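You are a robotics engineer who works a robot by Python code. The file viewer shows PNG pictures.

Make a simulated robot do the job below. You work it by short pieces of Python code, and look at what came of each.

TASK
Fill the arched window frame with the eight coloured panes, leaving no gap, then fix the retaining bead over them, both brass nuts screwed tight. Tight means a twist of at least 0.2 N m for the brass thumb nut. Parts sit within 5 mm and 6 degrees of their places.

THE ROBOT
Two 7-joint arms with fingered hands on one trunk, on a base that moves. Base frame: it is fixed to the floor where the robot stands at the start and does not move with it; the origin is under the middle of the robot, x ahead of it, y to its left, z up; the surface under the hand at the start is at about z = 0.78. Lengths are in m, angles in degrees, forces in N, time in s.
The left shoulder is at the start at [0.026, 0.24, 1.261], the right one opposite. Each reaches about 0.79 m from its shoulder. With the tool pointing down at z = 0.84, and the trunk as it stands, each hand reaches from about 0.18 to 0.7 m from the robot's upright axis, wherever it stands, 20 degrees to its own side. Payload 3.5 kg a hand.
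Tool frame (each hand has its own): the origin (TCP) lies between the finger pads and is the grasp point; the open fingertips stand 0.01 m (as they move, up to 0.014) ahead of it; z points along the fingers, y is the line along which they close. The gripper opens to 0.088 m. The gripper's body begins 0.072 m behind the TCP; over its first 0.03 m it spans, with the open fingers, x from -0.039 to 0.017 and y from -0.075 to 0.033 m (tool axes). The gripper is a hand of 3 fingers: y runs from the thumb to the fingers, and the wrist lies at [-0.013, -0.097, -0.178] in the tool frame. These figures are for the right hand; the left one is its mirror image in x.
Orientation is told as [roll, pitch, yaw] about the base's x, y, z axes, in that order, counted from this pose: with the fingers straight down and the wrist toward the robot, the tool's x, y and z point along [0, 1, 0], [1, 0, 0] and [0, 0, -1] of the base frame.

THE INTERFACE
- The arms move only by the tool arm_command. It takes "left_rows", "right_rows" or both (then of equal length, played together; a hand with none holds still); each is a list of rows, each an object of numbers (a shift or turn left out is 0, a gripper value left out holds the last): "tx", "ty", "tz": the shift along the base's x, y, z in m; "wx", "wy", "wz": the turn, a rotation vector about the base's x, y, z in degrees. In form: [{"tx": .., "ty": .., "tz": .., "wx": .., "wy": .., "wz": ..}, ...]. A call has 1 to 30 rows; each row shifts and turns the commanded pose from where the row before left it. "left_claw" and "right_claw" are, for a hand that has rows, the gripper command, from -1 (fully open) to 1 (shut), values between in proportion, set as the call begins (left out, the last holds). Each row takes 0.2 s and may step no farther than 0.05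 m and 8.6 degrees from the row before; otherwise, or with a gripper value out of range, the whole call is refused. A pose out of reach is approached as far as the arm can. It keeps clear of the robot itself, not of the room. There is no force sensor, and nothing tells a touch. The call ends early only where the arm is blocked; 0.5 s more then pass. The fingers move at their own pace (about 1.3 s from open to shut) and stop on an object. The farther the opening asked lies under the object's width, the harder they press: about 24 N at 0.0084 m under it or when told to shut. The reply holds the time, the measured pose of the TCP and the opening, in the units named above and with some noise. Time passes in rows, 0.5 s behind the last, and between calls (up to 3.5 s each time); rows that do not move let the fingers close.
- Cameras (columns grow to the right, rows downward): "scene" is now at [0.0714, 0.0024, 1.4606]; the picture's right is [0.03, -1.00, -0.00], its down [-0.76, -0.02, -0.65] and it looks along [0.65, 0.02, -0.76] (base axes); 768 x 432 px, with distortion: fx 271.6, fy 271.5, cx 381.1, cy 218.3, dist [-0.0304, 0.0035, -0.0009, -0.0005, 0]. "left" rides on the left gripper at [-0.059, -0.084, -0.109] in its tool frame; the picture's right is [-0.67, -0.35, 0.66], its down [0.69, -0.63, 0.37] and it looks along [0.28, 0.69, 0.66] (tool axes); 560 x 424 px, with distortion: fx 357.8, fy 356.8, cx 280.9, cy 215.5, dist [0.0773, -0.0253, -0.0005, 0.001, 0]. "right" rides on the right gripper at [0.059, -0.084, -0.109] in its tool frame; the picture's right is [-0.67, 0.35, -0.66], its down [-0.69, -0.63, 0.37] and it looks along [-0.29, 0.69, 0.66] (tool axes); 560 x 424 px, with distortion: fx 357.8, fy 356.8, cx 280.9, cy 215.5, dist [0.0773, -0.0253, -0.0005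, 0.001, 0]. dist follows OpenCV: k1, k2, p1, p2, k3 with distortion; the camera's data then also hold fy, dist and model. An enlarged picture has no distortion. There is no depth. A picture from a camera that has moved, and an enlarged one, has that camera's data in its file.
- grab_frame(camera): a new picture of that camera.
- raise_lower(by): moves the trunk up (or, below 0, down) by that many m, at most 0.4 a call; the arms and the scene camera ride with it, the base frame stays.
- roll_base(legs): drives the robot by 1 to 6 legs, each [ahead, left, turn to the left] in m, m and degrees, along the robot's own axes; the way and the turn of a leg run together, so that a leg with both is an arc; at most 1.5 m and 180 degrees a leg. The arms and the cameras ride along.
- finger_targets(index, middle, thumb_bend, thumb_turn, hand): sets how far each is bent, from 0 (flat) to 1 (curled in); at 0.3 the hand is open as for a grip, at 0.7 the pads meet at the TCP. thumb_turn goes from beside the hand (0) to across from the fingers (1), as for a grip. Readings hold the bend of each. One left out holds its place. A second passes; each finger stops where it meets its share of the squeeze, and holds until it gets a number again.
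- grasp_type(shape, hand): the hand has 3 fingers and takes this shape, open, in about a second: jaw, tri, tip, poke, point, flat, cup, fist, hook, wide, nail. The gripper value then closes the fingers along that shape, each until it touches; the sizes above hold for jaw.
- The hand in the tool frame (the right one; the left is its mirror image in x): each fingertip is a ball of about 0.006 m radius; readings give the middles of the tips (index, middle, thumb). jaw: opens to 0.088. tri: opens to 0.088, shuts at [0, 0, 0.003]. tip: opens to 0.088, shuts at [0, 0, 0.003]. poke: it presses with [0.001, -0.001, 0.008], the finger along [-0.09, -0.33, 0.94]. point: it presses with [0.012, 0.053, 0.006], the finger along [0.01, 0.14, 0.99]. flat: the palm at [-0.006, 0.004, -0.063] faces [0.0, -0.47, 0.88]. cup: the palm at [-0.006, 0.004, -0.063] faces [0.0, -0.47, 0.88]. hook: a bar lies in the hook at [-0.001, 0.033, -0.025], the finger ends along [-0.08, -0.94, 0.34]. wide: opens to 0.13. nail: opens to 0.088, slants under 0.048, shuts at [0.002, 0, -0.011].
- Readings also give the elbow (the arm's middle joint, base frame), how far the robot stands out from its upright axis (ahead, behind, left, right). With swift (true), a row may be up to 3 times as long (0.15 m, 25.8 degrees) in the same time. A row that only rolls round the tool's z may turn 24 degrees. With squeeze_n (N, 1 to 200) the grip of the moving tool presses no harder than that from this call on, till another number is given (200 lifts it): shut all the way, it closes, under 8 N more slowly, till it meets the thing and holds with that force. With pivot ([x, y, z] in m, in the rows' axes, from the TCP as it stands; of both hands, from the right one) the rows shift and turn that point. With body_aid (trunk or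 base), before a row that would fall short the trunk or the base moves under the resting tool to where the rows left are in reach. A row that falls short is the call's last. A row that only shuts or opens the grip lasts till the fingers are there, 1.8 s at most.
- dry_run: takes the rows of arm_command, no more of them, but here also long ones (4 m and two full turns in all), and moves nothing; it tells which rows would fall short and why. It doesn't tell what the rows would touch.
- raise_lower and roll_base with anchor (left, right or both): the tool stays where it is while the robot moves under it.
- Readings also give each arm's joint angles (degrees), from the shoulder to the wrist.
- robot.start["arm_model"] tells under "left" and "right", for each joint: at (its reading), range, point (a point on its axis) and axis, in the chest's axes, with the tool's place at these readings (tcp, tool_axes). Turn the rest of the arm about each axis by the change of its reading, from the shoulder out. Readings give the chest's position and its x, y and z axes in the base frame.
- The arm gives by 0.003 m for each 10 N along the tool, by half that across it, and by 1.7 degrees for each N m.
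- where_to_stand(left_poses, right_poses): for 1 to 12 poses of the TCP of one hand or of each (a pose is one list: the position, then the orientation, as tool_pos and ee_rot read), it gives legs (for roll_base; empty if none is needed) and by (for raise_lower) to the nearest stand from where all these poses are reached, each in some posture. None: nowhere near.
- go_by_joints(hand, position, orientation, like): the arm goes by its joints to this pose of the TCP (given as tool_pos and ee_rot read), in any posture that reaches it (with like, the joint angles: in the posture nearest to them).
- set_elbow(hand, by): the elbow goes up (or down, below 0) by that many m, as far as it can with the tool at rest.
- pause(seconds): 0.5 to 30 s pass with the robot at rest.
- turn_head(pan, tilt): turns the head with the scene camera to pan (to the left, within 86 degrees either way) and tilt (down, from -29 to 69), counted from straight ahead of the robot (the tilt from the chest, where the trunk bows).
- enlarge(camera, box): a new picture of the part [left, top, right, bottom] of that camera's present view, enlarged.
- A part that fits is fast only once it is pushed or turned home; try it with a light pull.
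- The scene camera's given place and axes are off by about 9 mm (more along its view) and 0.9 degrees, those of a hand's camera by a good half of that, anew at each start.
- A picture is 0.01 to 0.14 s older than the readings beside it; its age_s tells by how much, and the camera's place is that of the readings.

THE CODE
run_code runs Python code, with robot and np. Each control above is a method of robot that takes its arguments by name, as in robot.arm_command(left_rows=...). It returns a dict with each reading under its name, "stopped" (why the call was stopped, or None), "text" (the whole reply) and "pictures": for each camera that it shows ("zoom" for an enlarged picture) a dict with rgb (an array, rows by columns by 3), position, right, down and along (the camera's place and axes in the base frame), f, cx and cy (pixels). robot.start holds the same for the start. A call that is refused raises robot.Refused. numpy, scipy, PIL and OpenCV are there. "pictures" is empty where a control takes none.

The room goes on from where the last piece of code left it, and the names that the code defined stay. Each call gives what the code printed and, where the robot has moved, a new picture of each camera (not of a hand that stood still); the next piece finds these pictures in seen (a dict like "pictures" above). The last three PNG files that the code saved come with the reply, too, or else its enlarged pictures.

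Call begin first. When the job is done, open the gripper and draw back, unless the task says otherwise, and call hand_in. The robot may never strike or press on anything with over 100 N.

Request:
begin()

```text
The code runs in /workdir/runs/start0.
time: 0.0
left_tool_pos: [0.372, 0.2161, 1.027]
left_ee_rot: [0.0, -0.1, 0.4]
left_gripper_width: 0.0876
left_shape: jaw
left_bend: [0.3, 0.3, 0.3, 0.97]
left_fingertips: [[-0.0047, 0.0488, 0.0013], [0.0084, 0.0497, 0.003], [0.0, -0.0501, 0.0009]]
left_joint angles: [15.0, -5.1, 4.2, 135.4, 51.1, -143.9, 53.0]
left_elbow: [0.1165, 0.2087, 0.9712]
right_tool_pos: [0.4326, -0.1843, 1.0506]
right_ee_rot: [0.0, -0.2, -0.4]
right_gripper_width: 0.0874
right_shape: jaw
right_bend: [0.3, 0.3, 0.3, 0.97]
right_fingertips: [[0.0048, 0.049, 0.0021], [-0.0094, 0.05, 0.0029], [0.0, -0.0501, 0.0009]]
right_joint angles: [27.1, -1.6, 0.9, 123.2, 51.6, -144.0, 61.4]
right_elbow: [0.1757, -0.2198, 0.9977]
trunk travel left (down, up): [-0.336, 0.118]
robot x, y, heading: [0.0019, -0.0007, -0.2]
stands out: [0.496, 0.234, 0.302, 0.302]
chest position: [-0.04, -0.0003, 1.2636]
chest axes: [[0.9998, 0.0, -0.0219], [0.0, 1.0, 0.0], [0.0219, 0.0, 0.9998]]
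head pan, tilt: [1.5, 48.5]
at 0 s; pictures: scene, right, left
```

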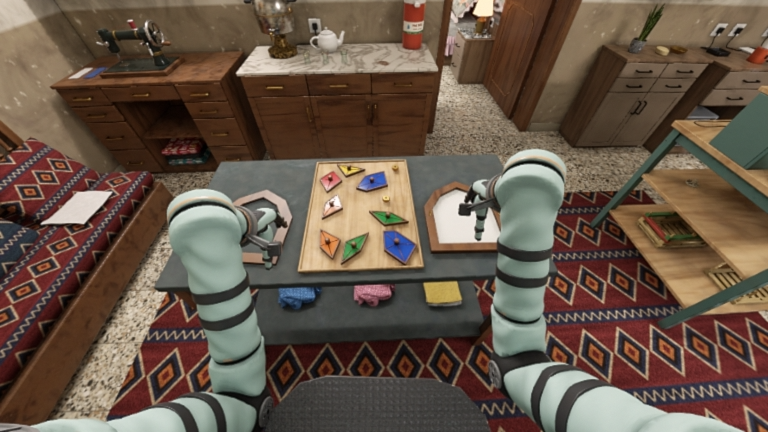

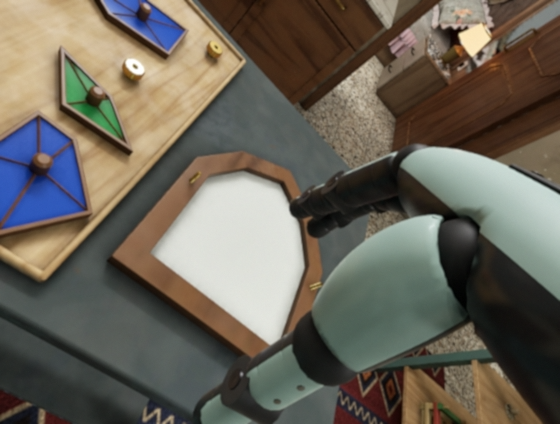

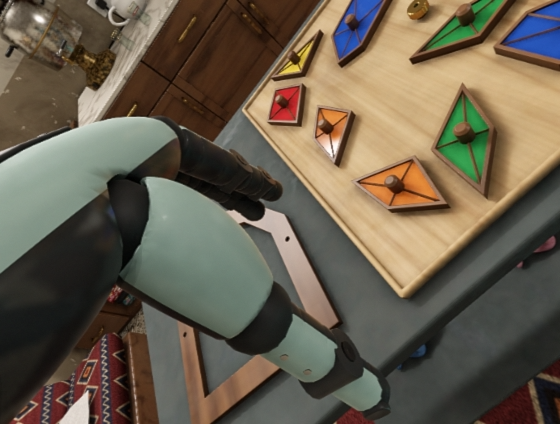

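```python
import numpy as np, cv2
from PIL import Image
print(robot.start.keys())
for k,v in robot.start['pictures'].items():
    print(k,{kk:(vv if kk!='rgb' else vv.shape) for kk,vv in v.items()})
print(robot.start['arm_model'])
r=robot.enlarge(camera='scene',box=[290,150,440,280])
print(r['text'])
print({kk:(vv if kk!='rgb' else vv.shape) for kk,vv in r['pictures']['zoom'].items()})
r2=robot.enlarge(camera='scene',box=[410,160,530,270])
r3=robot.enlarge(camera='scene',box=[200,170,320,280])
```

```text
dict_keys(['stopped', 'text', 'time', 'left_tool_pos', 'left_ee_rot', 'left_gripper_width', 'left_shape', 'left_bend', 'left_fingertips', 'left_joint angles', 'left_elbow', 'right_tool_pos', 'right_ee_rot', 'right_gripper_width', 'right_shape', 'right_bend', 'right_fingertips', 'right_joint angles', 'right_elbow', 'trunk travel left (down, up)', 'robot x, y, heading', 'stands out', 'chest position', 'chest axes', 'head pan, tilt', 'pictures', 'arm_model'])
scene {'position': array([0.0714, 0.0024, 1.4606]), 'right': array([ 2.630e-02, -9.997e-01, -5.000e-04]), 'down': array([-0.7634, -0.0197, -0.6456]), 'along': array([ 0.6454,  0.0174, -0.7637]), 'f': 271.6, 'cx': 381.1, 'cy': 218.3, 'fy': 271.5, 'dist': array([-0.0304,  0.0035, -0.0009, -0.0005,  0.    ]), 'model': 'radial', 'age_s': 0.041, 'rgb': (432, 768, 3)}
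right {'position': array([ 0.347 , -0.1237,  1.1611]), 'right': array([ 0.3423, -0.672 ,  0.6567]), 'down': array([-0.634 , -0.6811, -0.3665]), 'along': array([ 0.6935, -0.2908, -0.6592]), 'f': 357.8, 'cx': 280.9, 'cy': 215.5, 'fy': 356.8, 'dist': array([ 0.0773, -0.0253, -0.0005,  0.001 ,  0.    ]), 'model': 'radial', 'age_s': 0.017, 'rgb': (424, 560, 3)}
left {'position': array([0.2882, 0.1555, 1.1349]), 'right': array([-0.3438, -0.6717, -0.6563]), 'down': array([-0.6312,  0.6827, -0.3681]), 'along': array([ 0.6953,  0.2877, -0.6586]), 'f': 357.8, 'cx': 280.9, 'cy': 215.5, 'fy': 356.8, 'dist': array([ 0.0773, -0.0253, -0.0005,  0.001 ,  0.    ]), 'model': 'radial', 'age_s': 0.033, 'rgb': (424, 560, 3)}
{'left': {'at': [15.01, -5.11, 4.16, 135.45, 51.13, -143.93, 52.95], 'range': [[-66.0, 170.0], [-23.0, 147.0], [-147.0, 147.0], [2.0, 144.0], [-164.0, 164.0], [-164.0, 164.0], [-172.0, 172.0]], 'point': [[0.0615, 0.173, -0.0013], [0.0666, 0.2401, -0.0008], [0.0868, 0.2313, -0.0884], [0.162, 0.2104, -0.2863], [0.2345, 0.2144, -0.2237], [0.3365, 0.2275, -0.0587], [0.3699, 0.2277, -0.1025]], 'axis': [[-0.005, -0.9553, -0.2955], [0.97, -0.0765, 0.2309], [-0.2231, 0.0984, 0.9698], [-0.0263, -0.9951, 0.095], [-0.5247, -0.0671, -0.8487], [-0.8504, -0.5257, -0.022], [-0.6068, -0.0031, 0.7948]], 'slides': [False, False, False, False, False, False, False], 'tcp': [0.4346, 0.2153, -0.236], 'tool_axes': [[-0.0047, 1.0, 0.0003], [1.0, 0.0047, 0.0063], [0.0063, 0.0004, -1.0]]}, 'right': {'at': [27.15, -1.56, 0.86, 123.17, 51.63, -143.98, 61.43], 'range': [[-66.0, 170.0], [-23.0, 147.0], [-147.0, 147.0], [2.0, 144.0], [-164.0, 164.0], [-164.0, 164.0], [-172.0, 172.0]], 'point': [[0.0615, -0.1731, -0.0014], [0.0706, -0.2398, 0.0006], [0.1082, -0.2345, -0.0814], [0.2221, -0.2188, -0.2604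], [0.2943, -0.2092, -0.1981], [0.3963, -0.1959, -0.0332], [0.4297, -0.1961, -0.0769]], 'axis': [[0.005, -0.9554, 0.2954], [-0.8971, -0.1348, -0.4207], [0.4167, 0.0582, -0.9072], [0.1333, -0.9911, -0.0023], [0.5247, 0.0686, 0.8485], [0.9049, -0.4208, 0.0639], [0.6068, -0.0044, -0.7948]], 'slides': [False, False, False, False, False, False, False], 'tcp': [0.4944, -0.1839, -0.2104], 'tool_axes': [[0.0074, 1.0, 0.0001], [1.0, -0.0074, 0.0063], [0.0063, 0.0001, -1.0]]}}
3.33 times; it has an f, cx and cy of its own
{'position': array([0.0714, 0.0024, 1.4606]), 'right': array([ 2.630e-02, -9.997e-01, -5.000e-04]), 'down': array([-0.7634, -0.0197, -0.6456]), 'along': array([ 0.6454,  0.0174, -0.7637]), 'f': 905.1, 'cx': 438.0, 'cy': 228.4, 'age_s': 0.041, 'rgb': (435, 768, 3)}
at 0 s; pictures: 002_zoom.png, 003_zoom.png, 004_zoom.png
```

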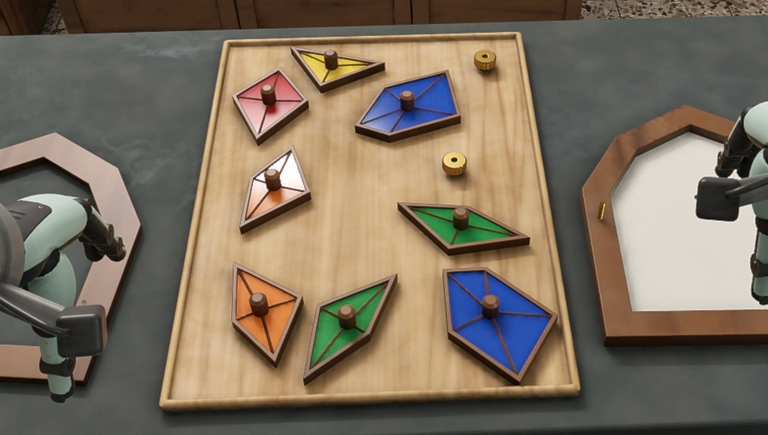

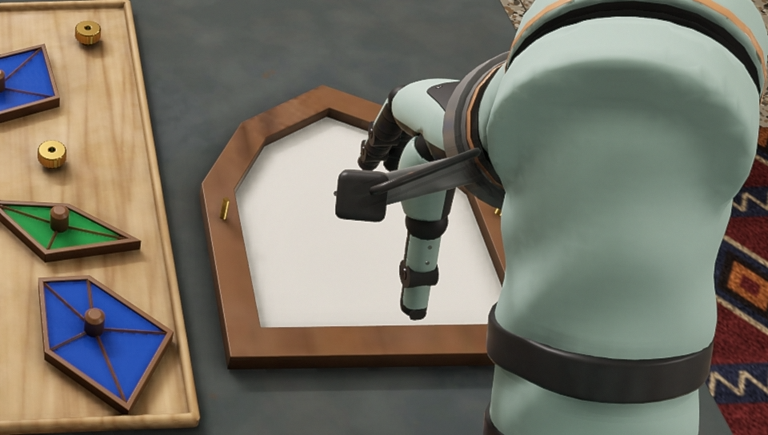

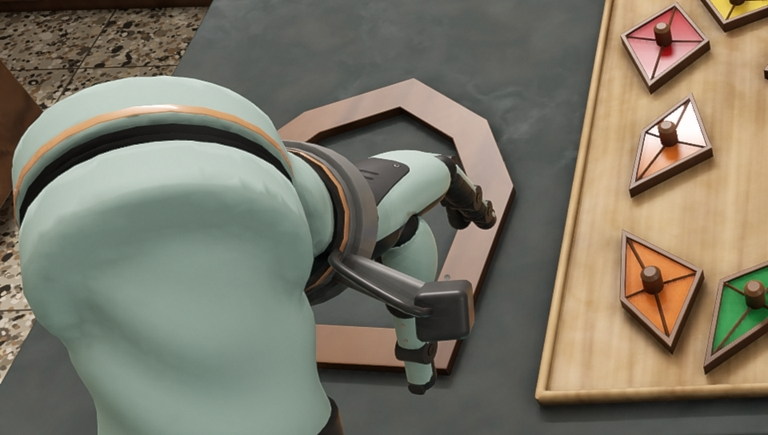

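```python
import pickle, os
def show(r):
    print(r['text'] if 'text' in r else r)
r=robot.arm_command(left_rows=[{'ty':0.04,'tx':-0.005}]*6,right_rows=[{'ty':-0.045,'tx':-0.015}]*6)
show(r)
```

```text
time: 2.5
left_tool_pos: [0.3438, 0.4544, 1.0228]
left_ee_rot: [0.1, -0.1, 0.3]
left_gripper_width: 0.0876
left_shape: jaw
left_bend: [0.3, 0.3, 0.3, 0.97]
left_fingertips: [[-0.0047, 0.0488, 0.0013], [0.0084, 0.0497, 0.003], [0.0, -0.0501, 0.0009]]
left_joint angles: [9.4, 22.6, 39.9, 121.3, 84.5, -134.1, 33.1]
left_elbow: [0.0835, 0.3686, 0.9924]
right_tool_pos: [0.345, -0.4537, 1.0488]
right_ee_rot: [-0.1, -0.2, -0.4]
right_gripper_width: 0.0875
right_shape: jaw
right_bend: [0.3, 0.3, 0.3, 0.97]
right_fingertips: [[0.0048, 0.049, 0.0021], [-0.0094, 0.05, 0.0029], [0.0, -0.0501, 0.0009]]
right_joint angles: [7.9, 30.7, 36.3, 122.4, 90.4, -133.1, 41.5]
right_elbow: [0.0765, -0.4077, 1.0143]
left joints allow a turn about the tool's z of: [120.0, -200.0]
right joints allow a turn about the tool's z of: [50.0, -110.0]
trunk travel left (down, up): [-0.336, 0.118]
robot x, y, heading: [0.0019, -0.0007, -0.2]
stands out: [0.409, 0.234, 0.526, 0.523]
chest position: [-0.0404, -0.0004, 1.2632]
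chest axes: [[0.9998, 0.0, -0.0218], [0.0, 1.0, 0.0001], [0.0218, -0.0001, 0.9998]]
head pan, tilt: [1.5, 48.5]
at 3 s; pictures: scene, right, left
```

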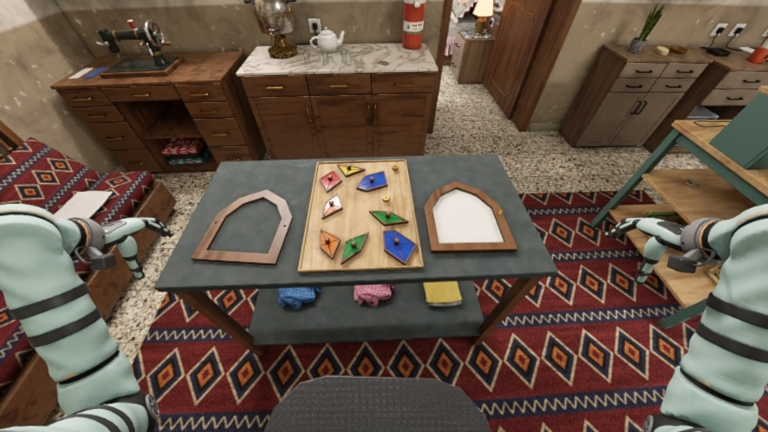

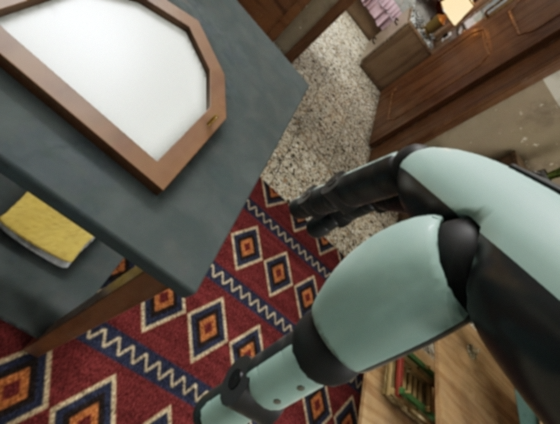

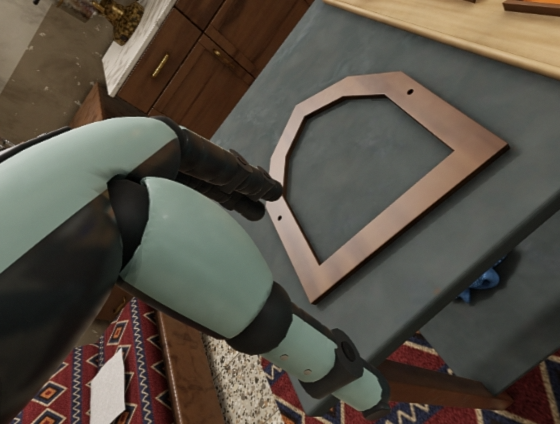

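```python
Z={}
def zoom(name,cam,box,save=True):
    r=robot.enlarge(camera=cam,box=box)
    p=r['pictures']['zoom']; Z[name]=p
    print(name,r['text'],p['rgb'].shape,p['f'],p['cx'],p['cy'])
    return p
zoom('frame0','scene',[412,180,532,256])
zoom('bead0','scene',[183,188,303,268])
zoom('panesA','scene',[305,156,420,228])
zoom('panesB','scene',[305,200,425,272])
```

```text
frame0 5.67 times; it has an f, cx and cy of its own (435, 768, 3) 1539.2 -135.9 218.7
bead0 5.35 times; it has an f, cx and cy of its own (435, 768, 3) 1453.8 1132.1 163.8
panesA 6.03 times; it has an f, cx and cy of its own (435, 768, 3) 1637.3 496.6 376.5
panesB 6.02 times; it has an f, cx and cy of its own (435, 768, 3) 1635.3 481.3 110.1
at 3 s; pictures: 008_zoom.png, 009_zoom.png, 010_zoom.png
```

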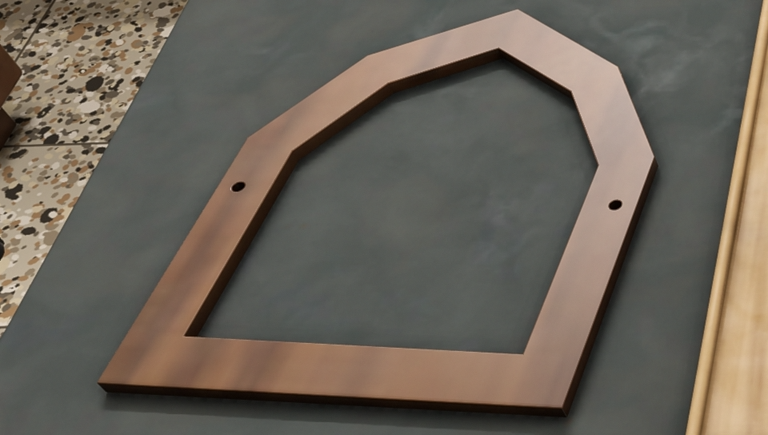

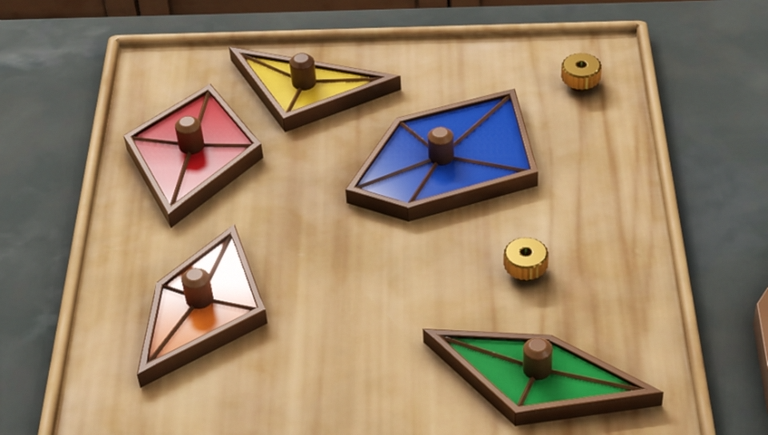

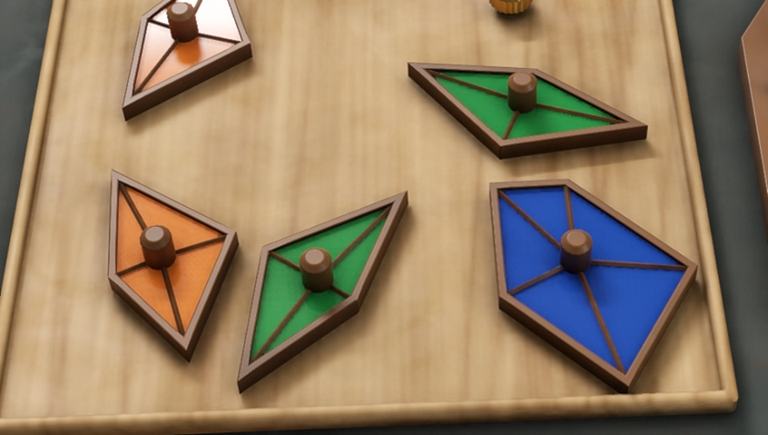

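```python
Image.fromarray(Z['frame0']['rgb']).save('a.png')
print(os.getcwd(), os.listdir('.'))
```

```text
/workdir/runs/start0 ['now.json', '.link', '.new', 'a.png', '.mark', '.shown', 'printed.txt', 'pics']
at 3 s; pictures: a.png
```

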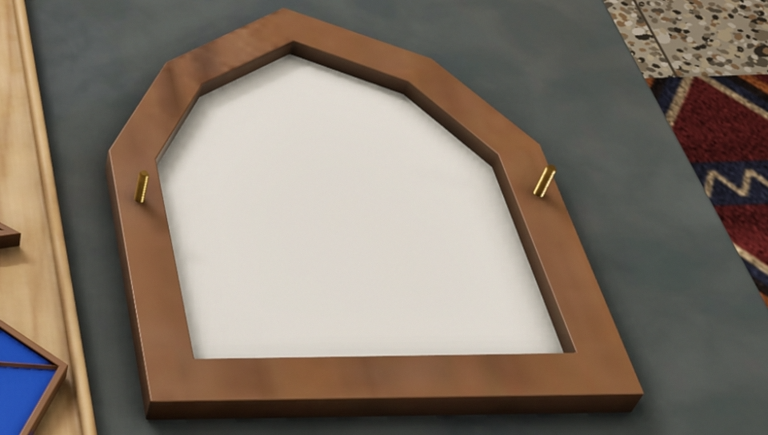

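```python
def ray(p,uv):
    uv=np.atleast_2d(np.array(uv,float))
    f=p['f']; fy=p.get('fy',f)
    if 'dist' in p and p['dist'] is not None:
        K=np.array([[f,0,p['cx']],[0,fy,p['cy']],[0,0,1]])
        n=cv2.undistortPointsIter(uv.reshape(-1,1,2),K,np.array(p['dist'],float),None,None,(cv2.TERM_CRITERIA_COUNT|cv2.TERM_CRITERIA_EPS,50,1e-9)).reshape(-1,2)
    else:
        n=np.stack([(uv[:,0]-p['cx'])/f,(uv[:,1]-p['cy'])/fy],1)
    d=n[:,:1]*np.array(p['right'])+n[:,1:]*np.array(p['down'])+np.array(p['along'])
    return d/np.linalg.norm(d,axis=1,keepdims=True)
def bp(p,uv,z):
    d=ray(p,uv); o=np.array(p['position'])
    t=(z-o[2])/d[:,2]
    return o+d*t[:,None]
def proj(p,X):
    X=np.atleast_2d(np.array(X,float))-np.array(p['position'])
    x=X@np.array(p['right']);y=X@np.array(p['down']);zz=X@np.array(p['along'])
    x=x/zz;y=y/zz
    if 'dist' in p and p['dist'] is not None:
        k1,k2,p1,p2,k3=p['dist']; r2=x*x+y*y
        rad=1+k1*r2+k2*r2*r2+k3*r2**3
        x,y=x*rad+2*p1*x*y+p2*(r2+2*x*x), y*rad+p1*(r2+2*y*y)+2*p2*x*y
    return np.stack([x*p['f']+p['cx'],y*p.get('fy',p['f'])+p['cy']],1)
def topdown(p,z,x0,x1,y0,y1,res=0.0005):
    # image: up=+x, right=-y
    xs=np.arange(x1,x0,-res); ys=np.arange(y1,y0,-res)
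    XX,YY=np.meshgrid(xs,ys,indexing='ij')
    uv=proj(p,np.stack([XX.ravel(),YY.ravel(),np.full(XX.size,z)],1)).astype(np.float32)
    return cv2.remap(np.ascontiguousarray(p['rgb']),uv[:,0].reshape(XX.shape),uv[:,1].reshape(XX.shape),cv2.INTER_CUBIC)
np.set_printoptions(precision=4,suppress=True,linewidth=160)
z=0.795
frin=[(195,358),(576,352),(497,153),(408,79),(292,40),(198,90),(156,158)]
frout=[(149,401),(643,394),(540,145),(429,57),(284,8),(166,63),(109,152)]
print(bp(Z['frame0'],frin,z)); print(bp(Z['frame0'],frout,z)); print(bp(Z['frame0'],[(140,203),(538,195)],z))
bin_=[(184,336),(524,353),(598,165),(571,91),(499,48),(387,83),(291,151)]
bout=[(98,383),(563,408),(654,156),(617,66),(518,9),(367,55),(247,139)]
print(bp(Z['bead0'],bin_,z)); print(bp(Z['bead0'],bout,z)); print(bp(Z['bead0'],[(238,186),(615,205)],z))
a=topdown(Z['panesA'],z,0.38,0.85,-0.12,0.24); b=topdown(Z['panesB'],z,0.38,0.85,-0.12,0.24)
m=np.where((a.sum(2)>0)[...,None],a,b)
Image.fromarray(m).save('a.png')
```

```text
[[ 0.542  -0.1591  0.795 ]
 [ 0.551  -0.3603  0.795 ]
 [ 0.6934 -0.3527  0.795 ]
 [ 0.7541 -0.313   0.795 ]
 [ 0.7871 -0.2472  0.795 ]
 [ 0.7412 -0.1832  0.795 ]
 [ 0.6843 -0.1523  0.795 ]]
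[[ 0.5144 -0.1324  0.795 ]
 [ 0.5253 -0.3876  0.795 ]
 [ 0.7005 -0.3796  0.795 ]
 [ 0.7739 -0.3299  0.795 ]
 [ 0.8168 -0.2467  0.795 ]
 [ 0.7644 -0.1661  0.795 ]
 [ 0.6884 -0.1251  0.795 ]]
[[ 0.6492 -0.1398  0.795 ]
 [ 0.6611 -0.3684  0.795 ]]
[[0.4972 0.5307 0.795 ]
 [0.4912 0.3422 0.795 ]
 [0.6242 0.3372 0.795 ]
 [0.684  0.3701 0.795 ]
 [0.7204 0.4268 0.795 ]
 [0.6879 0.4878 0.795 ]
 [0.6305 0.5256 0.795 ]]
[[0.4666 0.5632 0.795 ]
 [0.4579 0.3116 0.795 ]
 [0.6322 0.3053 0.795 ]
 [0.7064 0.3468 0.795 ]
 [0.7565 0.4254 0.795 ]
 [0.712  0.5094 0.795 ]
 [0.6393 0.5562 0.795 ]]
[[0.6026 0.546  0.795 ]
 [0.594  0.3192 0.795 ]]
at 3 s; pictures: a.png
```

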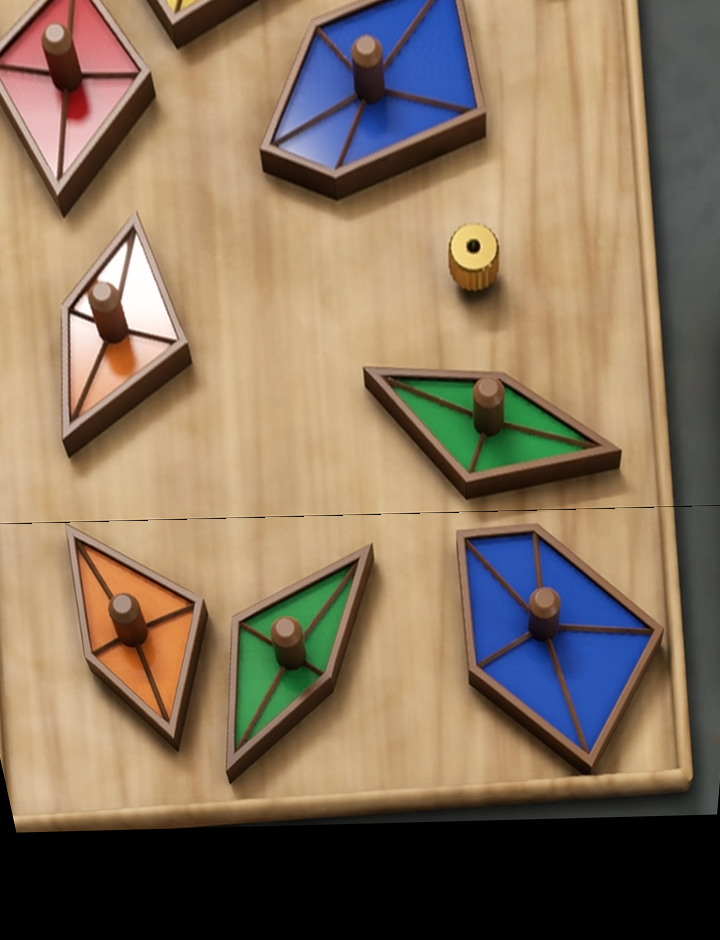

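```python
def tri(obs):
    A=np.zeros((3,3));b=np.zeros(3);L=[]
    for p,uv in obs:
        d=ray(p,uv)[0];o=np.array(p['position']);M=np.eye(3)-np.outer(d,d);A+=M;b+=M@o;L.append((M,o))
    X=np.linalg.solve(A,b)
    return X,[float(np.linalg.norm(M@(X-o))) for M,o in L]
S=robot.start['pictures']
print('frame corner', tri([(Z['frame0'],(149,401)),(S['right'],(111,257))]))
print('frame corner2', tri([(Z['frame0'],(643,394)),(seen['right'],(162,187))]))
print('bead corner', tri([(Z['bead0'],(563,408)),(seen['left'],(509,145))]))
print('bead corner', tri([(Z['bead0'],(98,383)),(seen['left'],(311,301))]))
print('green2 tip', tri([(Z['panesB'],(408,191)),(S['left'],(463,83))]))
print('green1 tip', tri([(Z['panesB'],(647,125)),(S['right'],(130,149))]))
P0={'Y':('panesA',[(229,48),(401,76),(286,119)]),
'R':('panesA',[(211,85),(262,142),(168,211),(124,137)]),
'B1':('panesA',[(514,89),(538,171),(409,205),(346,190),(396,119)]),
'O1':('panesA',[(234,225),(266,307),(138,373),(156,284)]),
'G1':('panesB',[(407,63),(537,68),(647,125),(501,144)]),
'O2':('panesB',[(112,169),(237,232),(188,348),(109,278)]),
'G2':('panesB',[(408,191),(359,300),(237,380),(262,246)]),
'B2':('panesB',[(489,183),(569,180),(697,264),(627,375),(499,295)])}
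def desc(Q):
    Q=np.array(Q)[:,:2]
    e=np.roll(Q,-1,0)-Q; L=np.linalg.norm(e,axis=1)
    ang=[np.degrees(np.arccos(-e[i-1]@e[i]/L[i-1]/L[i])) for i in range(len(Q))]
    A=0.5*np.sum(Q[:,0]*np.roll(Q[:,1],-1)-Q[:,1]*np.roll(Q[:,0],-1))
    return np.round(L*1000,1),np.round(ang,1),round(A*1e6)
tot=0
for k,(n,uv) in P0.items():
    Q=bp(Z[n],uv,0.795); print(k,Q.mean(0),desc(Q)); tot+=desc(Q)[2]
print(tot,desc(bp(Z['frame0'],frin,0.795)))
```

```text
frame corner (array([ 0.5302, -0.1415,  0.7666]), [0.004465944211994935, 0.0044659442119949055])
frame corner2 (array([ 0.5416, -0.4003,  0.775 ]), [0.002193341179448918, 0.002193341179449066])
bead corner (array([0.4568, 0.3094, 0.8009]), [0.001985666967632386, 0.001985666967632454])
bead corner (array([0.4606, 0.551 , 0.8117]), [0.003340814280098682, 0.0033408142800986983])
green2 tip (array([0.5538, 0.0513, 0.8312]), [0.002551441028166675, 0.0025514410281666225])
green1 tip (array([ 0.6456, -0.0728,  0.7723]), [0.0010957406645288718, 0.0010957406645288855])
Y [0.8738 0.1441 0.795 ] (array([114.8,  80.2,  80.7]), array([44.4, 44.7, 91. ]), -3238)
R [0.814  0.2068 0.795 ] (array([64.8, 77.4, 73.3, 67.9]), array([ 78.9, 105.9,  68. , 107.2]), -4790)
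B1 [0.808  0.0552 0.795 ] (array([76.3, 81.2, 39.6, 68.6, 77.9]), array([ 79.1, 100.6, 140.3,  85.6, 134.4]), -7306)
O1 [0.6879 0.184  0.795 ] (array([68.8, 79.8, 65.3, 60.8]), array([ 60.3, 106.1,  52.5, 141.1]), -3882)
G1 [ 0.6415 -0.0044  0.795 ] (array([71. , 70.1, 78.4, 76.4]), array([ 45.2, 147.8,  44.7, 122.3]), -3855)
O2 [0.5355 0.1736 0.795 ] (array([79.4, 69.8, 59. , 68.4]), array([ 52.5, 106.5,  61.1, 139.8]), -3963)
G2 [0.5242 0.0946 0.795 ] (array([70. , 70.7, 76.8, 79.5]), array([ 46.2, 147.3,  47.1, 119.4]), -3999)
B2 [ 0.5395 -0.0316  0.795 ] (array([41.2, 80.7, 73.7, 74.6, 68.9]), array([ 88.8, 136.8,  99.3,  84.3, 130.8]), -7280)
-38313 (array([201.4, 142.6,  72.5,  73.6,  78.7,  64.8, 142.5]), array([ 90.2,  89.5, 149.8, 150. , 117.7, 154.2, 148.7]), 40971)
at 3 s; pictures: none, as the robot has not moved
```

```python
for poses in ([[0.87,0.14,0.81,0,0,0]],[[0.87,0.14,0.81,0,0,0],[0.72,-0.25,0.81,0,0,0]],[[0.72,-0.25,0.81,0,0,0],[0.55,-0.33,0.81,0,0,0]]):
    print(robot.where_to_stand(right_poses=poses)['text'])
r=robot.turn_head(pan=0,tilt=68)
show(r)
```

```text
legs: [[0.15, 0.15, 0.0], [0.0, 0.0, 15.0]]
by: -0.3
legs: [[0.15, 0.15, 0.0], [0.0, 0.0, 15.0]]
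by: -0.3
legs: [[0.075, 0.0, 0.0]]
by: -0.2
time: 3.8
left_tool_pos: [0.3434, 0.4545, 1.023]
left_ee_rot: [0.1, -0.1, 0.3]
left_gripper_width: 0.0876
left_shape: jaw
left_bend: [0.3, 0.3, 0.3, 0.97]
left_fingertips: [[-0.0047, 0.0488, 0.0013], [0.0084, 0.0497, 0.003], [0.0, -0.0501, 0.0009]]
left_joint angles: [9.4, 22.6, 39.9, 121.3, 84.5, -134.1, 33.1]
left_elbow: [0.0835, 0.3686, 0.9924]
right_tool_pos: [0.3447, -0.4535, 1.0489]
right_ee_rot: [-0.1, -0.2, -0.4]
right_gripper_width: 0.0875
right_shape: jaw
right_bend: [0.3, 0.3, 0.3, 0.97]
right_fingertips: [[0.0048, 0.049, 0.0021], [-0.0094, 0.05, 0.0029], [0.0, -0.0501, 0.0009]]
right_joint angles: [7.9, 30.7, 36.3, 122.4, 90.4, -133.2, 41.5]
right_elbow: [0.0765, -0.4077, 1.0143]
trunk travel left (down, up): [-0.336, 0.118]
robot x, y, heading: [0.0019, -0.0007, -0.2]
stands out: [0.409, 0.234, 0.526, 0.523]
chest position: [-0.0407, -0.0007, 1.2631]
chest axes: [[0.9998, 0.0, -0.0215], [0.0, 1.0, 0.0001], [0.0215, -0.0001, 0.9998]]
head pan, tilt: [0.0, 67.9]
at 4 s; pictures: scene
```

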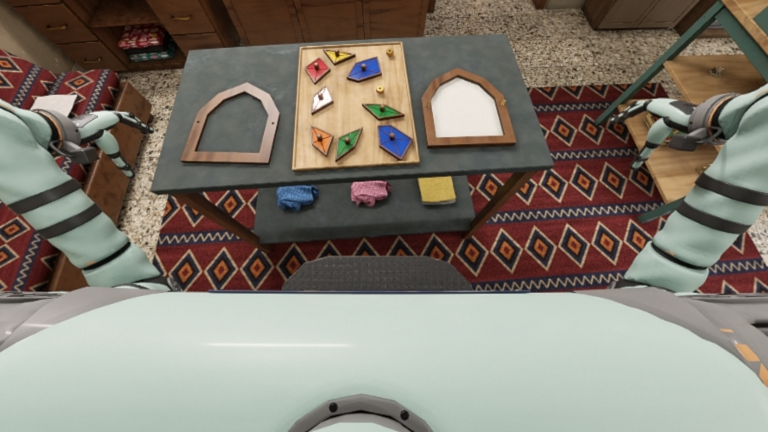

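```python
p=seen['scene'];print(p['position'],p['along'])
for z in (0.1,0.2,0.3,0.4):
    print(z,'base',bp(p,[(380,256)],z),bp(S['scene'],[(380,377)],z),'shelf',bp(p,[(262,243),(470,230)],z))
print(bp(p,[(152,190),(553,165)],0.78))
print('legs',bp(p,[(258,246),(467,237)],0.0))
```

```text
[ 0.0451 -0.0001  1.4355] [ 0.3555 -0.0001 -0.9347]
0.1 base [[0.3512 0.0053 0.1   ]] [[0.3015 0.0139 0.1   ]] shelf [[ 0.4179  0.6086  0.1   ]
 [ 0.4876 -0.4621  0.1   ]]
0.2 base [[0.3283 0.0049 0.2   ]] [[0.2846 0.013  0.2   ]] shelf [[ 0.39    0.5631  0.2   ]
 [ 0.4545 -0.4275  0.2   ]]
0.3 base [[0.3054 0.0045 0.3   ]] [[0.2677 0.0122 0.3   ]] shelf [[ 0.3621  0.5175  0.3   ]
 [ 0.4213 -0.3929  0.3   ]]
0.4 base [[0.2825 0.0041 0.4   ]] [[0.2508 0.0113 0.4   ]] shelf [[ 0.3342  0.4719  0.4   ]
 [ 0.3882 -0.3583  0.4   ]]
[[ 0.3773  0.6283  0.78  ]
 [ 0.4553 -0.487   0.78  ]]
legs [[ 0.4288  0.6738  0.    ]
 [ 0.48   -0.4752  0.    ]]
at 4 s; pictures: none, as the robot has not moved
```

```python
L=[{'tx':-0.04,'ty':0.025,'tz':0.0}]*5; R=[{'tx':-0.04,'ty':-0.025,'tz':0.0}]*5
print(robot.dry_run(left_rows=L,right_rows=R)['text'])
print(bp(seen['scene'],[(150,135),(590,140)],0.9))
```

```text
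every row is in reach
left fingertips at the last pose, as now bent (base frame): [[0.193, 0.576, 1.022], [0.194, 0.59, 1.021], [0.094, 0.58, 1.023]]
right fingertips at the last pose, as now bent (base frame): [[0.193, -0.575, 1.047], [0.194, -0.589, 1.046], [0.094, -0.579, 1.048]]
[[ 0.4668  0.5653  0.9   ]
 [ 0.4511 -0.5066  0.9   ]]
at 4 s; pictures: scene
```

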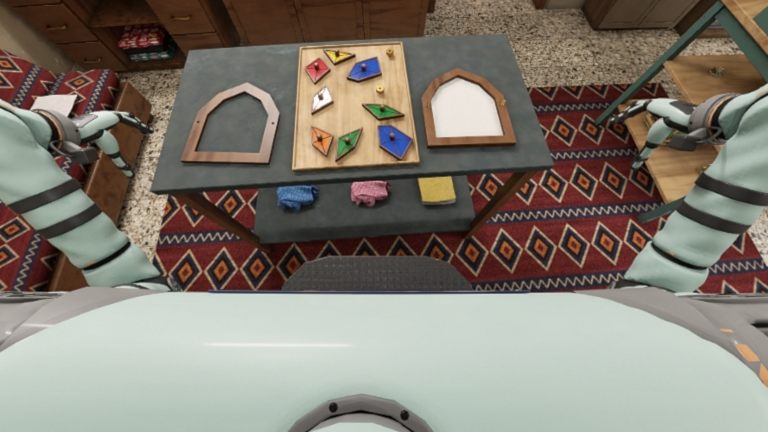

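```python
L=[{'tx':-0.04,'ty':0.015,'tz':0.0}]*5; R=[{'tx':-0.04,'ty':-0.015,'tz':0.0}]*5
r=robot.arm_command(left_rows=L,right_rows=R)
def brief(r,keys=('left_tool_pos','left_ee_rot','right_tool_pos','right_ee_rot','stands out','chest position','chest axes','robot x, y, heading','trunk travel left (down, up)')):
    print('stopped:',r.get('stopped'),'t',r.get('time'))
    for k in keys:
        if k in r: print(' ',k,r[k])
brief(r)
r=robot.raise_lower(by=-0.1); brief(r)
r=robot.raise_lower(by=-0.1); brief(r)
```

```text
stopped: None t 5.8
  left_tool_pos [0.141, 0.5341, 1.026]
  left_ee_rot [0.2, -0.1, 0.3]
  right_tool_pos [0.1434, -0.5269, 1.0498]
  right_ee_rot [-0.1, -0.3, -0.5]
  stands out [0.229, 0.235, 0.6, 0.596]
  chest position [-0.0431, 0.001, 1.262]
  chest axes [[0.9998, 0.0, -0.0191], [0.0, 1.0, 0.0], [0.0191, 0.0, 0.9998]]
  robot x, y, heading [0.0019, -0.0007, -0.2]
  trunk travel left (down, up) [-0.336, 0.118]
stopped: None t 7.5
  left_tool_pos [0.1425, 0.5318, 0.9249]
  left_ee_rot [0.5, 0.1, 0.3]
  right_tool_pos [0.1434, -0.5295, 0.9501]
  right_ee_rot [-0.2, 0.1, -0.4]
  stands out [0.229, 0.283, 0.595, 0.593]
  chest position [-0.0133, 0.0004, 1.163]
  chest axes [[0.9942, 0.0, -0.1078], [0.0, 1.0, 0.0], [0.1078, 0.0, 0.9942]]
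  robot x, y, heading [0.002, -0.0007, -0.2]
  trunk travel left (down, up) [-0.236, 0.218]
stopped: None t 9.4
  left_tool_pos [0.1417, 0.5303, 0.8247]
  left_ee_rot [0.0, -0.2, 0.3]
  right_tool_pos [0.1432, -0.5296, 0.8491]
  right_ee_rot [-0.3, -0.2, -0.4]
  stands out [0.229, 0.266, 0.598, 0.595]
  chest position [0.0289, 0.0005, 1.0579]
  chest axes [[0.9703, 0.0, -0.2418], [0.0, 1.0, 0.0], [0.2418, 0.0, 0.9703]]
  robot x, y, heading [0.0019, -0.0007, -0.2]
  trunk travel left (down, up) [-0.136, 0.318]
at 9 s; pictures: scene, right, left
```

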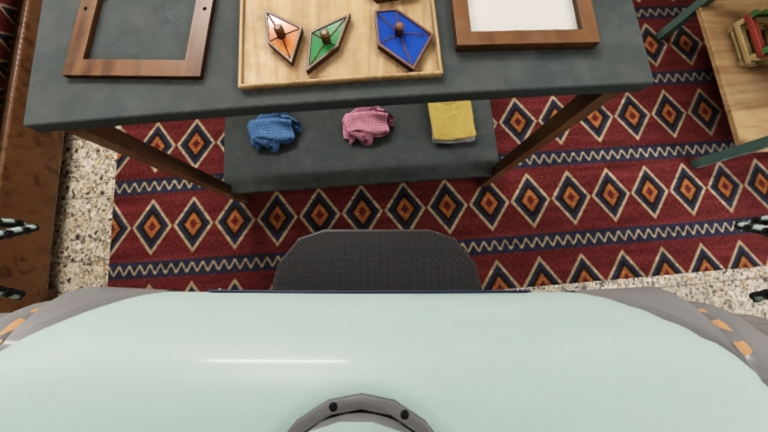

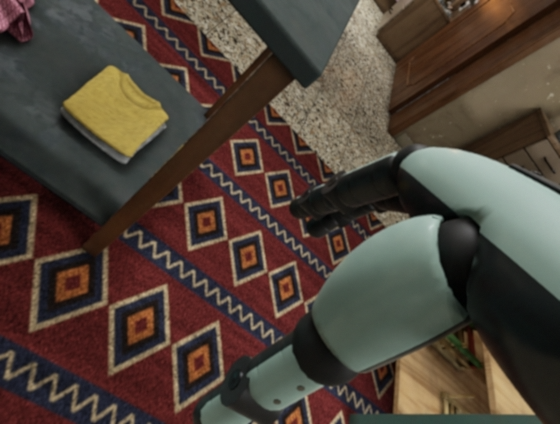

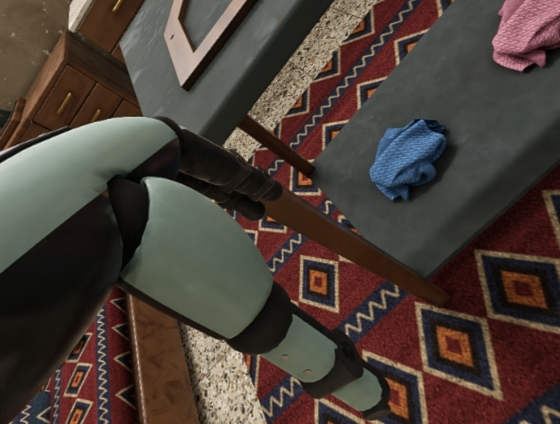

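```python
from scipy.spatial.transform import Rotation as Rot
from scipy.optimize import least_squares
AM=robot.start['arm_model']
R0=np.array([[0,1,0],[1,0,0],[0,0,-1]],float).T  # columns: tool axes in base
def rpy2R(rpy): return Rot.from_euler('xyz',rpy,degrees=True).as_matrix()@R0
def R2rpy(R): return Rot.from_matrix(R@R0.T).as_euler('xyz',degrees=True)
def fk_chest(h,q):
    m=AM[h]; p=np.array(m['tcp'],float); R=np.array(m['tool_axes'],float).T
    for i in range(6,-1,-1):
        a=np.array(m['axis'][i]);a=a/np.linalg.norm(a); o=np.array(m['point'][i])
        Ri=Rot.from_rotvec(a*np.radians(q[i]-m['at'][i])).as_matrix()
        p=o+Ri@(p-o); R=Ri@R
    return p,R
def fk(h,q,cp,ca):
    p,R=fk_chest(h,q); C=np.array(ca).T
    return np.array(cp)+C@p, C@R
for rr in (robot.start,r):
    for h in ('left','right'):
        p,R=fk(h,rr[h+'_joint angles'],rr['chest position'],rr['chest axes'])
        print(h,p-np.array(rr[h+'_tool_pos']),R2rpy(R),rr[h+'_ee_rot'])
p=seen['scene'];print(p['position'],p['along'])
for z in (0.2,0.3,0.4,0.5):print(z,bp(p,[(380,229),(235,193),(495,176)],z))
print(bp(p,[(24,124),(653,81)],0.78))
```

```text
left [ 0.0174 -0.0009 -0.0092] [-0.0103  0.9425  0.3734] [0.0, -0.1, 0.4]
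right [ 0.0169 -0.0001 -0.0084] [ 0.001   0.9262 -0.4613] [0.0, -0.2, -0.4]
left [ 0.0171  0.0006 -0.007 ] [-0.0886  0.7922  0.2517] [0.0, -0.2, 0.3]
right [ 0.0168  0.0003 -0.0065] [-0.2786  0.7603 -0.4515] [-0.3, -0.2, -0.4]
[ 0.1498 -0.      1.2064] [ 0.1401 -0.0002 -0.9901]
0.2 [[ 0.252   0.0039  0.2   ]
 [ 0.3899  0.5583  0.2   ]
 [ 0.4564 -0.439   0.2   ]]
0.3 [[ 0.2418  0.0035  0.3   ]
 [ 0.3661  0.5028  0.3   ]
 [ 0.4259 -0.3954  0.3   ]]
0.4 [[ 0.2317  0.0031  0.4   ]
 [ 0.3422  0.4473  0.4   ]
 [ 0.3955 -0.3518  0.4   ]]
0.5 [[ 0.2215  0.0027  0.5   ]
 [ 0.3183  0.3918  0.5   ]
 [ 0.365  -0.3082  0.5   ]]
[[ 0.3763  0.6243  0.78  ]
 [ 0.4554 -0.4829  0.78  ]]
at 9 s; pictures: none, as the robot has not moved
```

```python
# layout in frame coords (u right, v up), mm
a_=198/2/ (np.sin(np.radians(30))+np.sin(np.radians(60)))
V=dict(b=(58,0),c=(99,0),m=(99,70),s=(99,141),k=(99-a_*.5,141+a_*.866),t=(0,141+a_*1.366),y=(0,58),j=(43,120),r=(0,175))
mir=lambda P:[(-u,v) for u,v in P][::-1]
SL={'Y':[(-58,0),V['b'],V['y']],'R':[V['y'],V['j'],V['r'],(-43,120)],
'Br':[V['b'],V['c'],V['m'],V['j'],V['y']],'Gr':[V['m'],V['s'],V['k'],V['j']],'Or':[V['j'],V['k'],V['t'],V['r']]}
for k in 'BGO': SL[k+'l']=mir(SL[k+'r'])
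def rigid2(A,B):
    ca,cb=A.mean(0),B.mean(0);H=(A-ca).T@(B-cb)
    th=np.arctan2(H[0,1]-H[1,0],H[0,0]+H[1,1]);Rm=np.array([[np.cos(th),-np.sin(th)],[np.sin(th),np.cos(th)]])
    return th,cb-Rm@ca,np.sqrt((((A-ca)@Rm.T+cb-B)**2).sum(1).mean())
fo=np.array([0.5465,-0.2597]); fa=np.radians(2.8)
def f2w(P,fo=fo,fa=fa):
    P=np.array(P,float)/1000; vv=np.array([np.cos(fa),np.sin(fa)]); uu=np.array([np.sin(fa),-np.cos(fa)])
    return fo+P[:,:1]*uu+P[:,1:]*vv
for k,(n,uv) in P0.items():
    Q=bp(Z[n],uv,0.795)[::-1,:2]
    for s,P in SL.items():
        if s[0]!=k[0]: continue
        W=f2w(P)
        best=sorted([(rigid2(np.roll(Q,i,0),W)[2],np.degrees(rigid2(np.roll(Q,i,0),W)[0])) for i in range(len(Q))])[0]
        print(k,s,'rms %.1f rot %.0f'%(best[0]*1000,best[1]),Q.mean(0),W.mean(0))
def ik(h,pos,R,cp,ca,q0):
    C=np.array(ca).T
    rng=np.array(AM[h]['range'])
    tp=np.array(pos)+R@np.array([0,0.017,0.008])
    def f(q):
        p,Rr=fk(h,q,cp,ca)
        return np.concatenate([(p-tp)*100,Rot.from_matrix(Rr@R.T).as_rotvec()*20,(q-q0)*1e-4])
    s=least_squares(f,np.clip(q0,rng[:,0]+3.1,rng[:,1]-3.1),bounds=(rng[:,0]+3,rng[:,1]-3),max_nfev=40)
    return s.x,np.linalg.norm(s.fun[:6])
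```

```text
Y Y rms 0.9 rot -165 [0.8738 0.1441] [ 0.5658 -0.2588]
R R rms 2.1 rot 6 [0.814  0.2068] [ 0.6646 -0.2539]
B1 Br rms 16.1 rot 52 [0.808  0.0552] [ 0.599 -0.317]
B1 Bl rms 1.8 rot 24 [0.808  0.0552] [ 0.5931 -0.1975]
O1 Or rms 3.4 rot 41 [0.6879 0.184 ] [ 0.7323 -0.2771]
O1 Ol rms 6.7 rot 178 [0.6879 0.184 ] [ 0.7297 -0.2243]
G1 Gr rms 3.5 rot -53 [ 0.6415 -0.0044] [ 0.6837 -0.329 ]
G1 Gl rms 2.8 rot 94 [ 0.6415 -0.0044] [ 0.6763 -0.1773]
O2 Or rms 6.4 rot -3 [0.5355 0.1736] [ 0.7323 -0.2771]
O2 Ol rms 3.3 rot 135 [0.5355 0.1736] [ 0.7297 -0.2243]
G2 Gr rms 2.4 rot 52 [0.5242 0.0946] [ 0.6837 -0.329 ]
G2 Gl rms 3.5 rot -161 [0.5242 0.0946] [ 0.6763 -0.1773]
B2 Br rms 1.1 rot 177 [ 0.5395 -0.0316] [ 0.599 -0.317]
B2 Bl rms 15.4 rot 149 [ 0.5395 -0.0316] [ 0.5931 -0.1975]
at 9 s; pictures: none, as the robot has not moved
```

```python
import time
def fk_all(h,q):
    m=AM[h]; R=np.eye(3); t=np.zeros(3); pts=[];axs=[]
    for i in range(7):
        a=np.array(m['axis'][i]);a=a/np.linalg.norm(a); o=np.array(m['point'][i])
        pts.append(R@o+t); axs.append(R@a)
        th=np.radians(q[i]-m['at'][i]); K=np.array([[0,-a[2],a[1]],[a[2],0,-a[0]],[-a[1],a[0],0]])
        Ri=np.eye(3)+np.sin(th)*K+(1-np.cos(th))*K@K
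        t=R@(o-Ri@o)+t; R=R@Ri
    return R@np.array(m['tcp'])+t, R@np.array(m['tool_axes'],float).T, np.array(pts), np.array(axs)
def ik(h,pos,R,cp,C,q0,it=60):
    rng=np.array(AM[h]['range']); lo=rng[:,0]+3; hi=rng[:,1]-3
    tp=C.T@(np.array(pos)+R@np.array([0,0.017,0.008])-cp); Rt=C.T@R
    q=np.array(q0,float)
    for _ in range(it):
        p,Rr,pts,axs=fk_all(h,q)
        e=np.concatenate([tp-p,0.2*Rot.from_matrix(Rt@Rr.T).as_rotvec()])
        if np.linalg.norm(e)<3e-4: break
        J=np.concatenate([np.cross(axs,p-pts).T,0.2*axs.T])
        act=np.ones(7)
        for _2 in range(3):
            Ja=J*act; dq=np.degrees(Ja.T@np.linalg.solve(Ja@Ja.T+1e-4*np.eye(6),e))
            bad=((q<=lo)&(dq<0))|((q>=hi)&(dq>0))
            if not bad.any():break
            act[bad]=0
        s=min(1,15/np.abs(dq).max()); q=np.clip(q+s*dq,lo,hi)
    return q,np.linalg.norm(e),cp+C@pts[3]
def chest(bx,by,hd,lvl):
    x=np.interp(-lvl,[0,.1,.2],[-0.043,-0.0133,0.029]);z=np.interp(-lvl,[0,.1,.2],[1.262,1.163,1.058]);pt=np.interp(-lvl,[0,.1,.2],[1.1,6.2,14])
    Rz=Rot.from_euler('z',hd,degrees=True).as_matrix()
    return np.array([bx,by,0])+Rz@np.array([x,0,z]), Rz@Rot.from_euler('y',pt,degrees=True).as_matrix()
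def yawscan(h,pos,cp,C):
    q0=np.array(AM[h]['at']); out=[];ez=[]
    qs,e,el=ik(h,pos,rpy2R([0,0,0]),cp,C,q0)
    for sg in (1,-1):
        q=qs
        for yw in range(0,200,10):
            q,e,el=ik(h,pos,rpy2R([0,0,sg*yw]),cp,C,q)
            if e<1e-3: out.append(sg*yw); ez.append(el[2])
    out=sorted(set(out))
    if not out: return None
    segs=[];s=out[0];pv=s
    for o in out[1:]:
        if o-pv>10: segs.append((s,pv)); s=o
        pv=o
    segs.append((s,pv)); return segs,round(min(ez),2)
pts={k:bp(Z[n],uv,0.795).mean(0)[:2] for k,(n,uv) in P0.items()}
pts.update({'s'+k:f2w(P).mean(0) for k,P in SL.items()})
for st in ((0.15,0.0,3.5,-0.1),(0.15,0.0,3.5,-0.2)):
    cp,C=chest(*st);print(st)
    for k,v in pts.items():
        print(' ',k,v,'R',yawscan('right',[*v,0.81],cp,C),'L',yawscan('left',[*v,0.81],cp,C))
```

```text
(0.15, 0.0, 3.5, -0.1)
  Y [0.8738 0.1441] R None L None
  R [0.814  0.2068] R None L ([(-40, 50)], np.float64(0.99))
  B1 [0.808  0.0552] R None L ([(-30, 10)], np.float64(1.03))
  O1 [0.6879 0.184 ] R ([(-10, 70)], np.float64(1.0)) L ([(-150, 120)], np.float64(0.89))
  G1 [ 0.6415 -0.0044] R ([(-80, 190)], np.float64(0.89)) L ([(-150, 70)], np.float64(0.9))
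  O2 [0.5355 0.1736] R ([(-40, 170)], np.float64(0.91)) L ([(-190, 90)], np.float64(0.85))
  G2 [0.5242 0.0946] R ([(-40, 190)], np.float64(0.88)) L ([(-190, 80)], np.float64(0.85))
  B2 [ 0.5395 -0.0316] R ([(-70, 190)], np.float64(0.86)) L ([(-190, 50)], np.float64(0.87))
  sY [ 0.5658 -0.2588] R ([(-180, -160), (-120, 190)], np.float64(0.85)) L ([(-70, -40)], np.float64(1.06))
  sR [ 0.6646 -0.2539] R ([(-150, 190)], np.float64(0.87)) L None
  sBr [ 0.599 -0.317] R ([(-180, 190)], np.float64(0.86)) L None
  sGr [ 0.6837 -0.329 ] R ([(-160, 190)], np.float64(0.88)) L None
code13:27: RuntimeWarning: divide by zero encountered in scalar divide
  s=min(1,15/np.abs(dq).max()); q=np.clip(q+s*dq,lo,hi)
  sOr [ 0.7323 -0.2771] R ([(-140, 110)], np.float64(0.9)) L None
  sBl [ 0.5931 -0.1975] R ([(-110, 190)], np.float64(0.86)) L ([(-100, 10)], np.float64(1.01))
  sGl [ 0.6763 -0.1773] R ([(-140, -140), (-120, 190)], np.float64(0.88)) L ([(-60, -10)], np.float64(1.07))
  sOl [ 0.7297 -0.2243] R ([(-130, 130)], np.float64(0.9)) L None
(0.15, 0.0, 3.5, -0.2)
  Y [0.8738 0.1441] R None L ([(-50, 50)], np.float64(0.93))
  R [0.814  0.2068] R None L ([(-90, 100)], np.float64(0.86))
  B1 [0.808  0.0552] R ([(-50, 90)], np.float64(0.9)) L ([(-90, 70)], np.float64(0.88))
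  O1 [0.6879 0.184 ] R ([(-50, 120)], np.float64(0.88)) L ([(-150, 90)], np.float64(0.79))
  G1 [ 0.6415 -0.0044] R ([(-40, 180)], np.float64(0.78)) L ([(-180, 40)], np.float64(0.8))
  O2 [0.5355 0.1736] R ([(0, 190)], np.float64(0.82)) L ([(-190, -40), (20, 60)], np.float64(0.75))
  G2 [0.5242 0.0946] R ([(-10, 190)], np.float64(0.78)) L ([(-190, 40)], np.float64(0.75))
  B2 [ 0.5395 -0.0316] R ([(-30, 190)], np.float64(0.75)) L ([(-190, 20)], np.float64(0.77))
  sY [ 0.5658 -0.2588] R ([(20, 190)], np.float64(0.88)) L ([(-120, 0)], np.float64(0.98))
  sR [ 0.6646 -0.2539] R ([(-170, -160), (-120, 150)], np.float64(0.77)) L ([(-80, -20)], np.float64(1.01))
  sBr [ 0.599 -0.317] R ([(-190, -160), (-140, 190)], np.float64(0.75)) L None
  sGr [ 0.6837 -0.329 ] R ([(-170, 130)], np.float64(0.78)) L None
  sOr [ 0.7323 -0.2771] R ([(-150, 140)], np.float64(0.79)) L None
  sBl [ 0.5931 -0.1975] R ([(-70, 190)], np.float64(0.75)) L ([(-150, 40)], np.float64(0.89))
  sGl [ 0.6763 -0.1773] R ([(-150, -140), (-90, 160)], np.float64(0.77)) L ([(-110, 30)], np.float64(0.9))
  sOl [ 0.7297 -0.2243] R ([(-150, 140)], np.float64(0.79)) L None
at 9 s; pictures: none, as the robot has not moved
```

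```python
r=robot.raise_lower(by=0.1)
r=robot.arm_command(left_rows=[{'tz':0.025}]*3,right_rows=[{'tz':0.017}]*3)
r=robot.roll_base(legs=[[0,0,3.8],[0.135,-0.009,0]])
r2=robot.turn_head(pan=-5,tilt=42)
show(r2)
```

```text
time: 16.5
left_tool_pos: [0.2462, 0.5412, 1.0024]
left_ee_rot: [0.0, -0.2, 4.0]
left_gripper_width: 0.0877
left_shape: jaw
left_bend: [0.3, 0.3, 0.3, 0.97]
left_fingertips: [[-0.0047, 0.0488, 0.0013], [0.0084, 0.0497, 0.003], [0.0, -0.0501, 0.0009]]
left_joint angles: [-62.4, 41.9, 74.1, 128.5, 122.9, -79.8, 1.2]
left_elbow: [-0.0956, 0.4037, 1.1151]
right_tool_pos: [0.3156, -0.5189, 1.0028]
right_ee_rot: [0.0, -0.2, 3.4]
right_gripper_width: 0.0879
right_shape: jaw
right_bend: [0.3, 0.3, 0.3, 0.97]
right_fingertips: [[0.0048, 0.049, 0.0021], [-0.0094, 0.05, 0.0029], [0.0, -0.0501, 0.0009]]
right_joint angles: [-64.6, 42.2, 74.1, 129.0, 122.9, -77.2, 0.5]
right_elbow: [-0.0409, -0.4324, 1.1277]
trunk travel left (down, up): [-0.231, 0.224]
robot x, y, heading: [0.1368, -0.0001, 3.6]
stands out: [0.248, 0.275, 0.597, 0.595]
chest position: [0.1447, 0.0024, 1.1591]
chest axes: [[0.9891, 0.065, -0.1322], [-0.0656, 0.9978, 0.0], [0.1319, 0.0087, 0.9912]]
head pan, tilt: [-5.0, 42.0]
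at 16 s; pictures: scene, right, left
```

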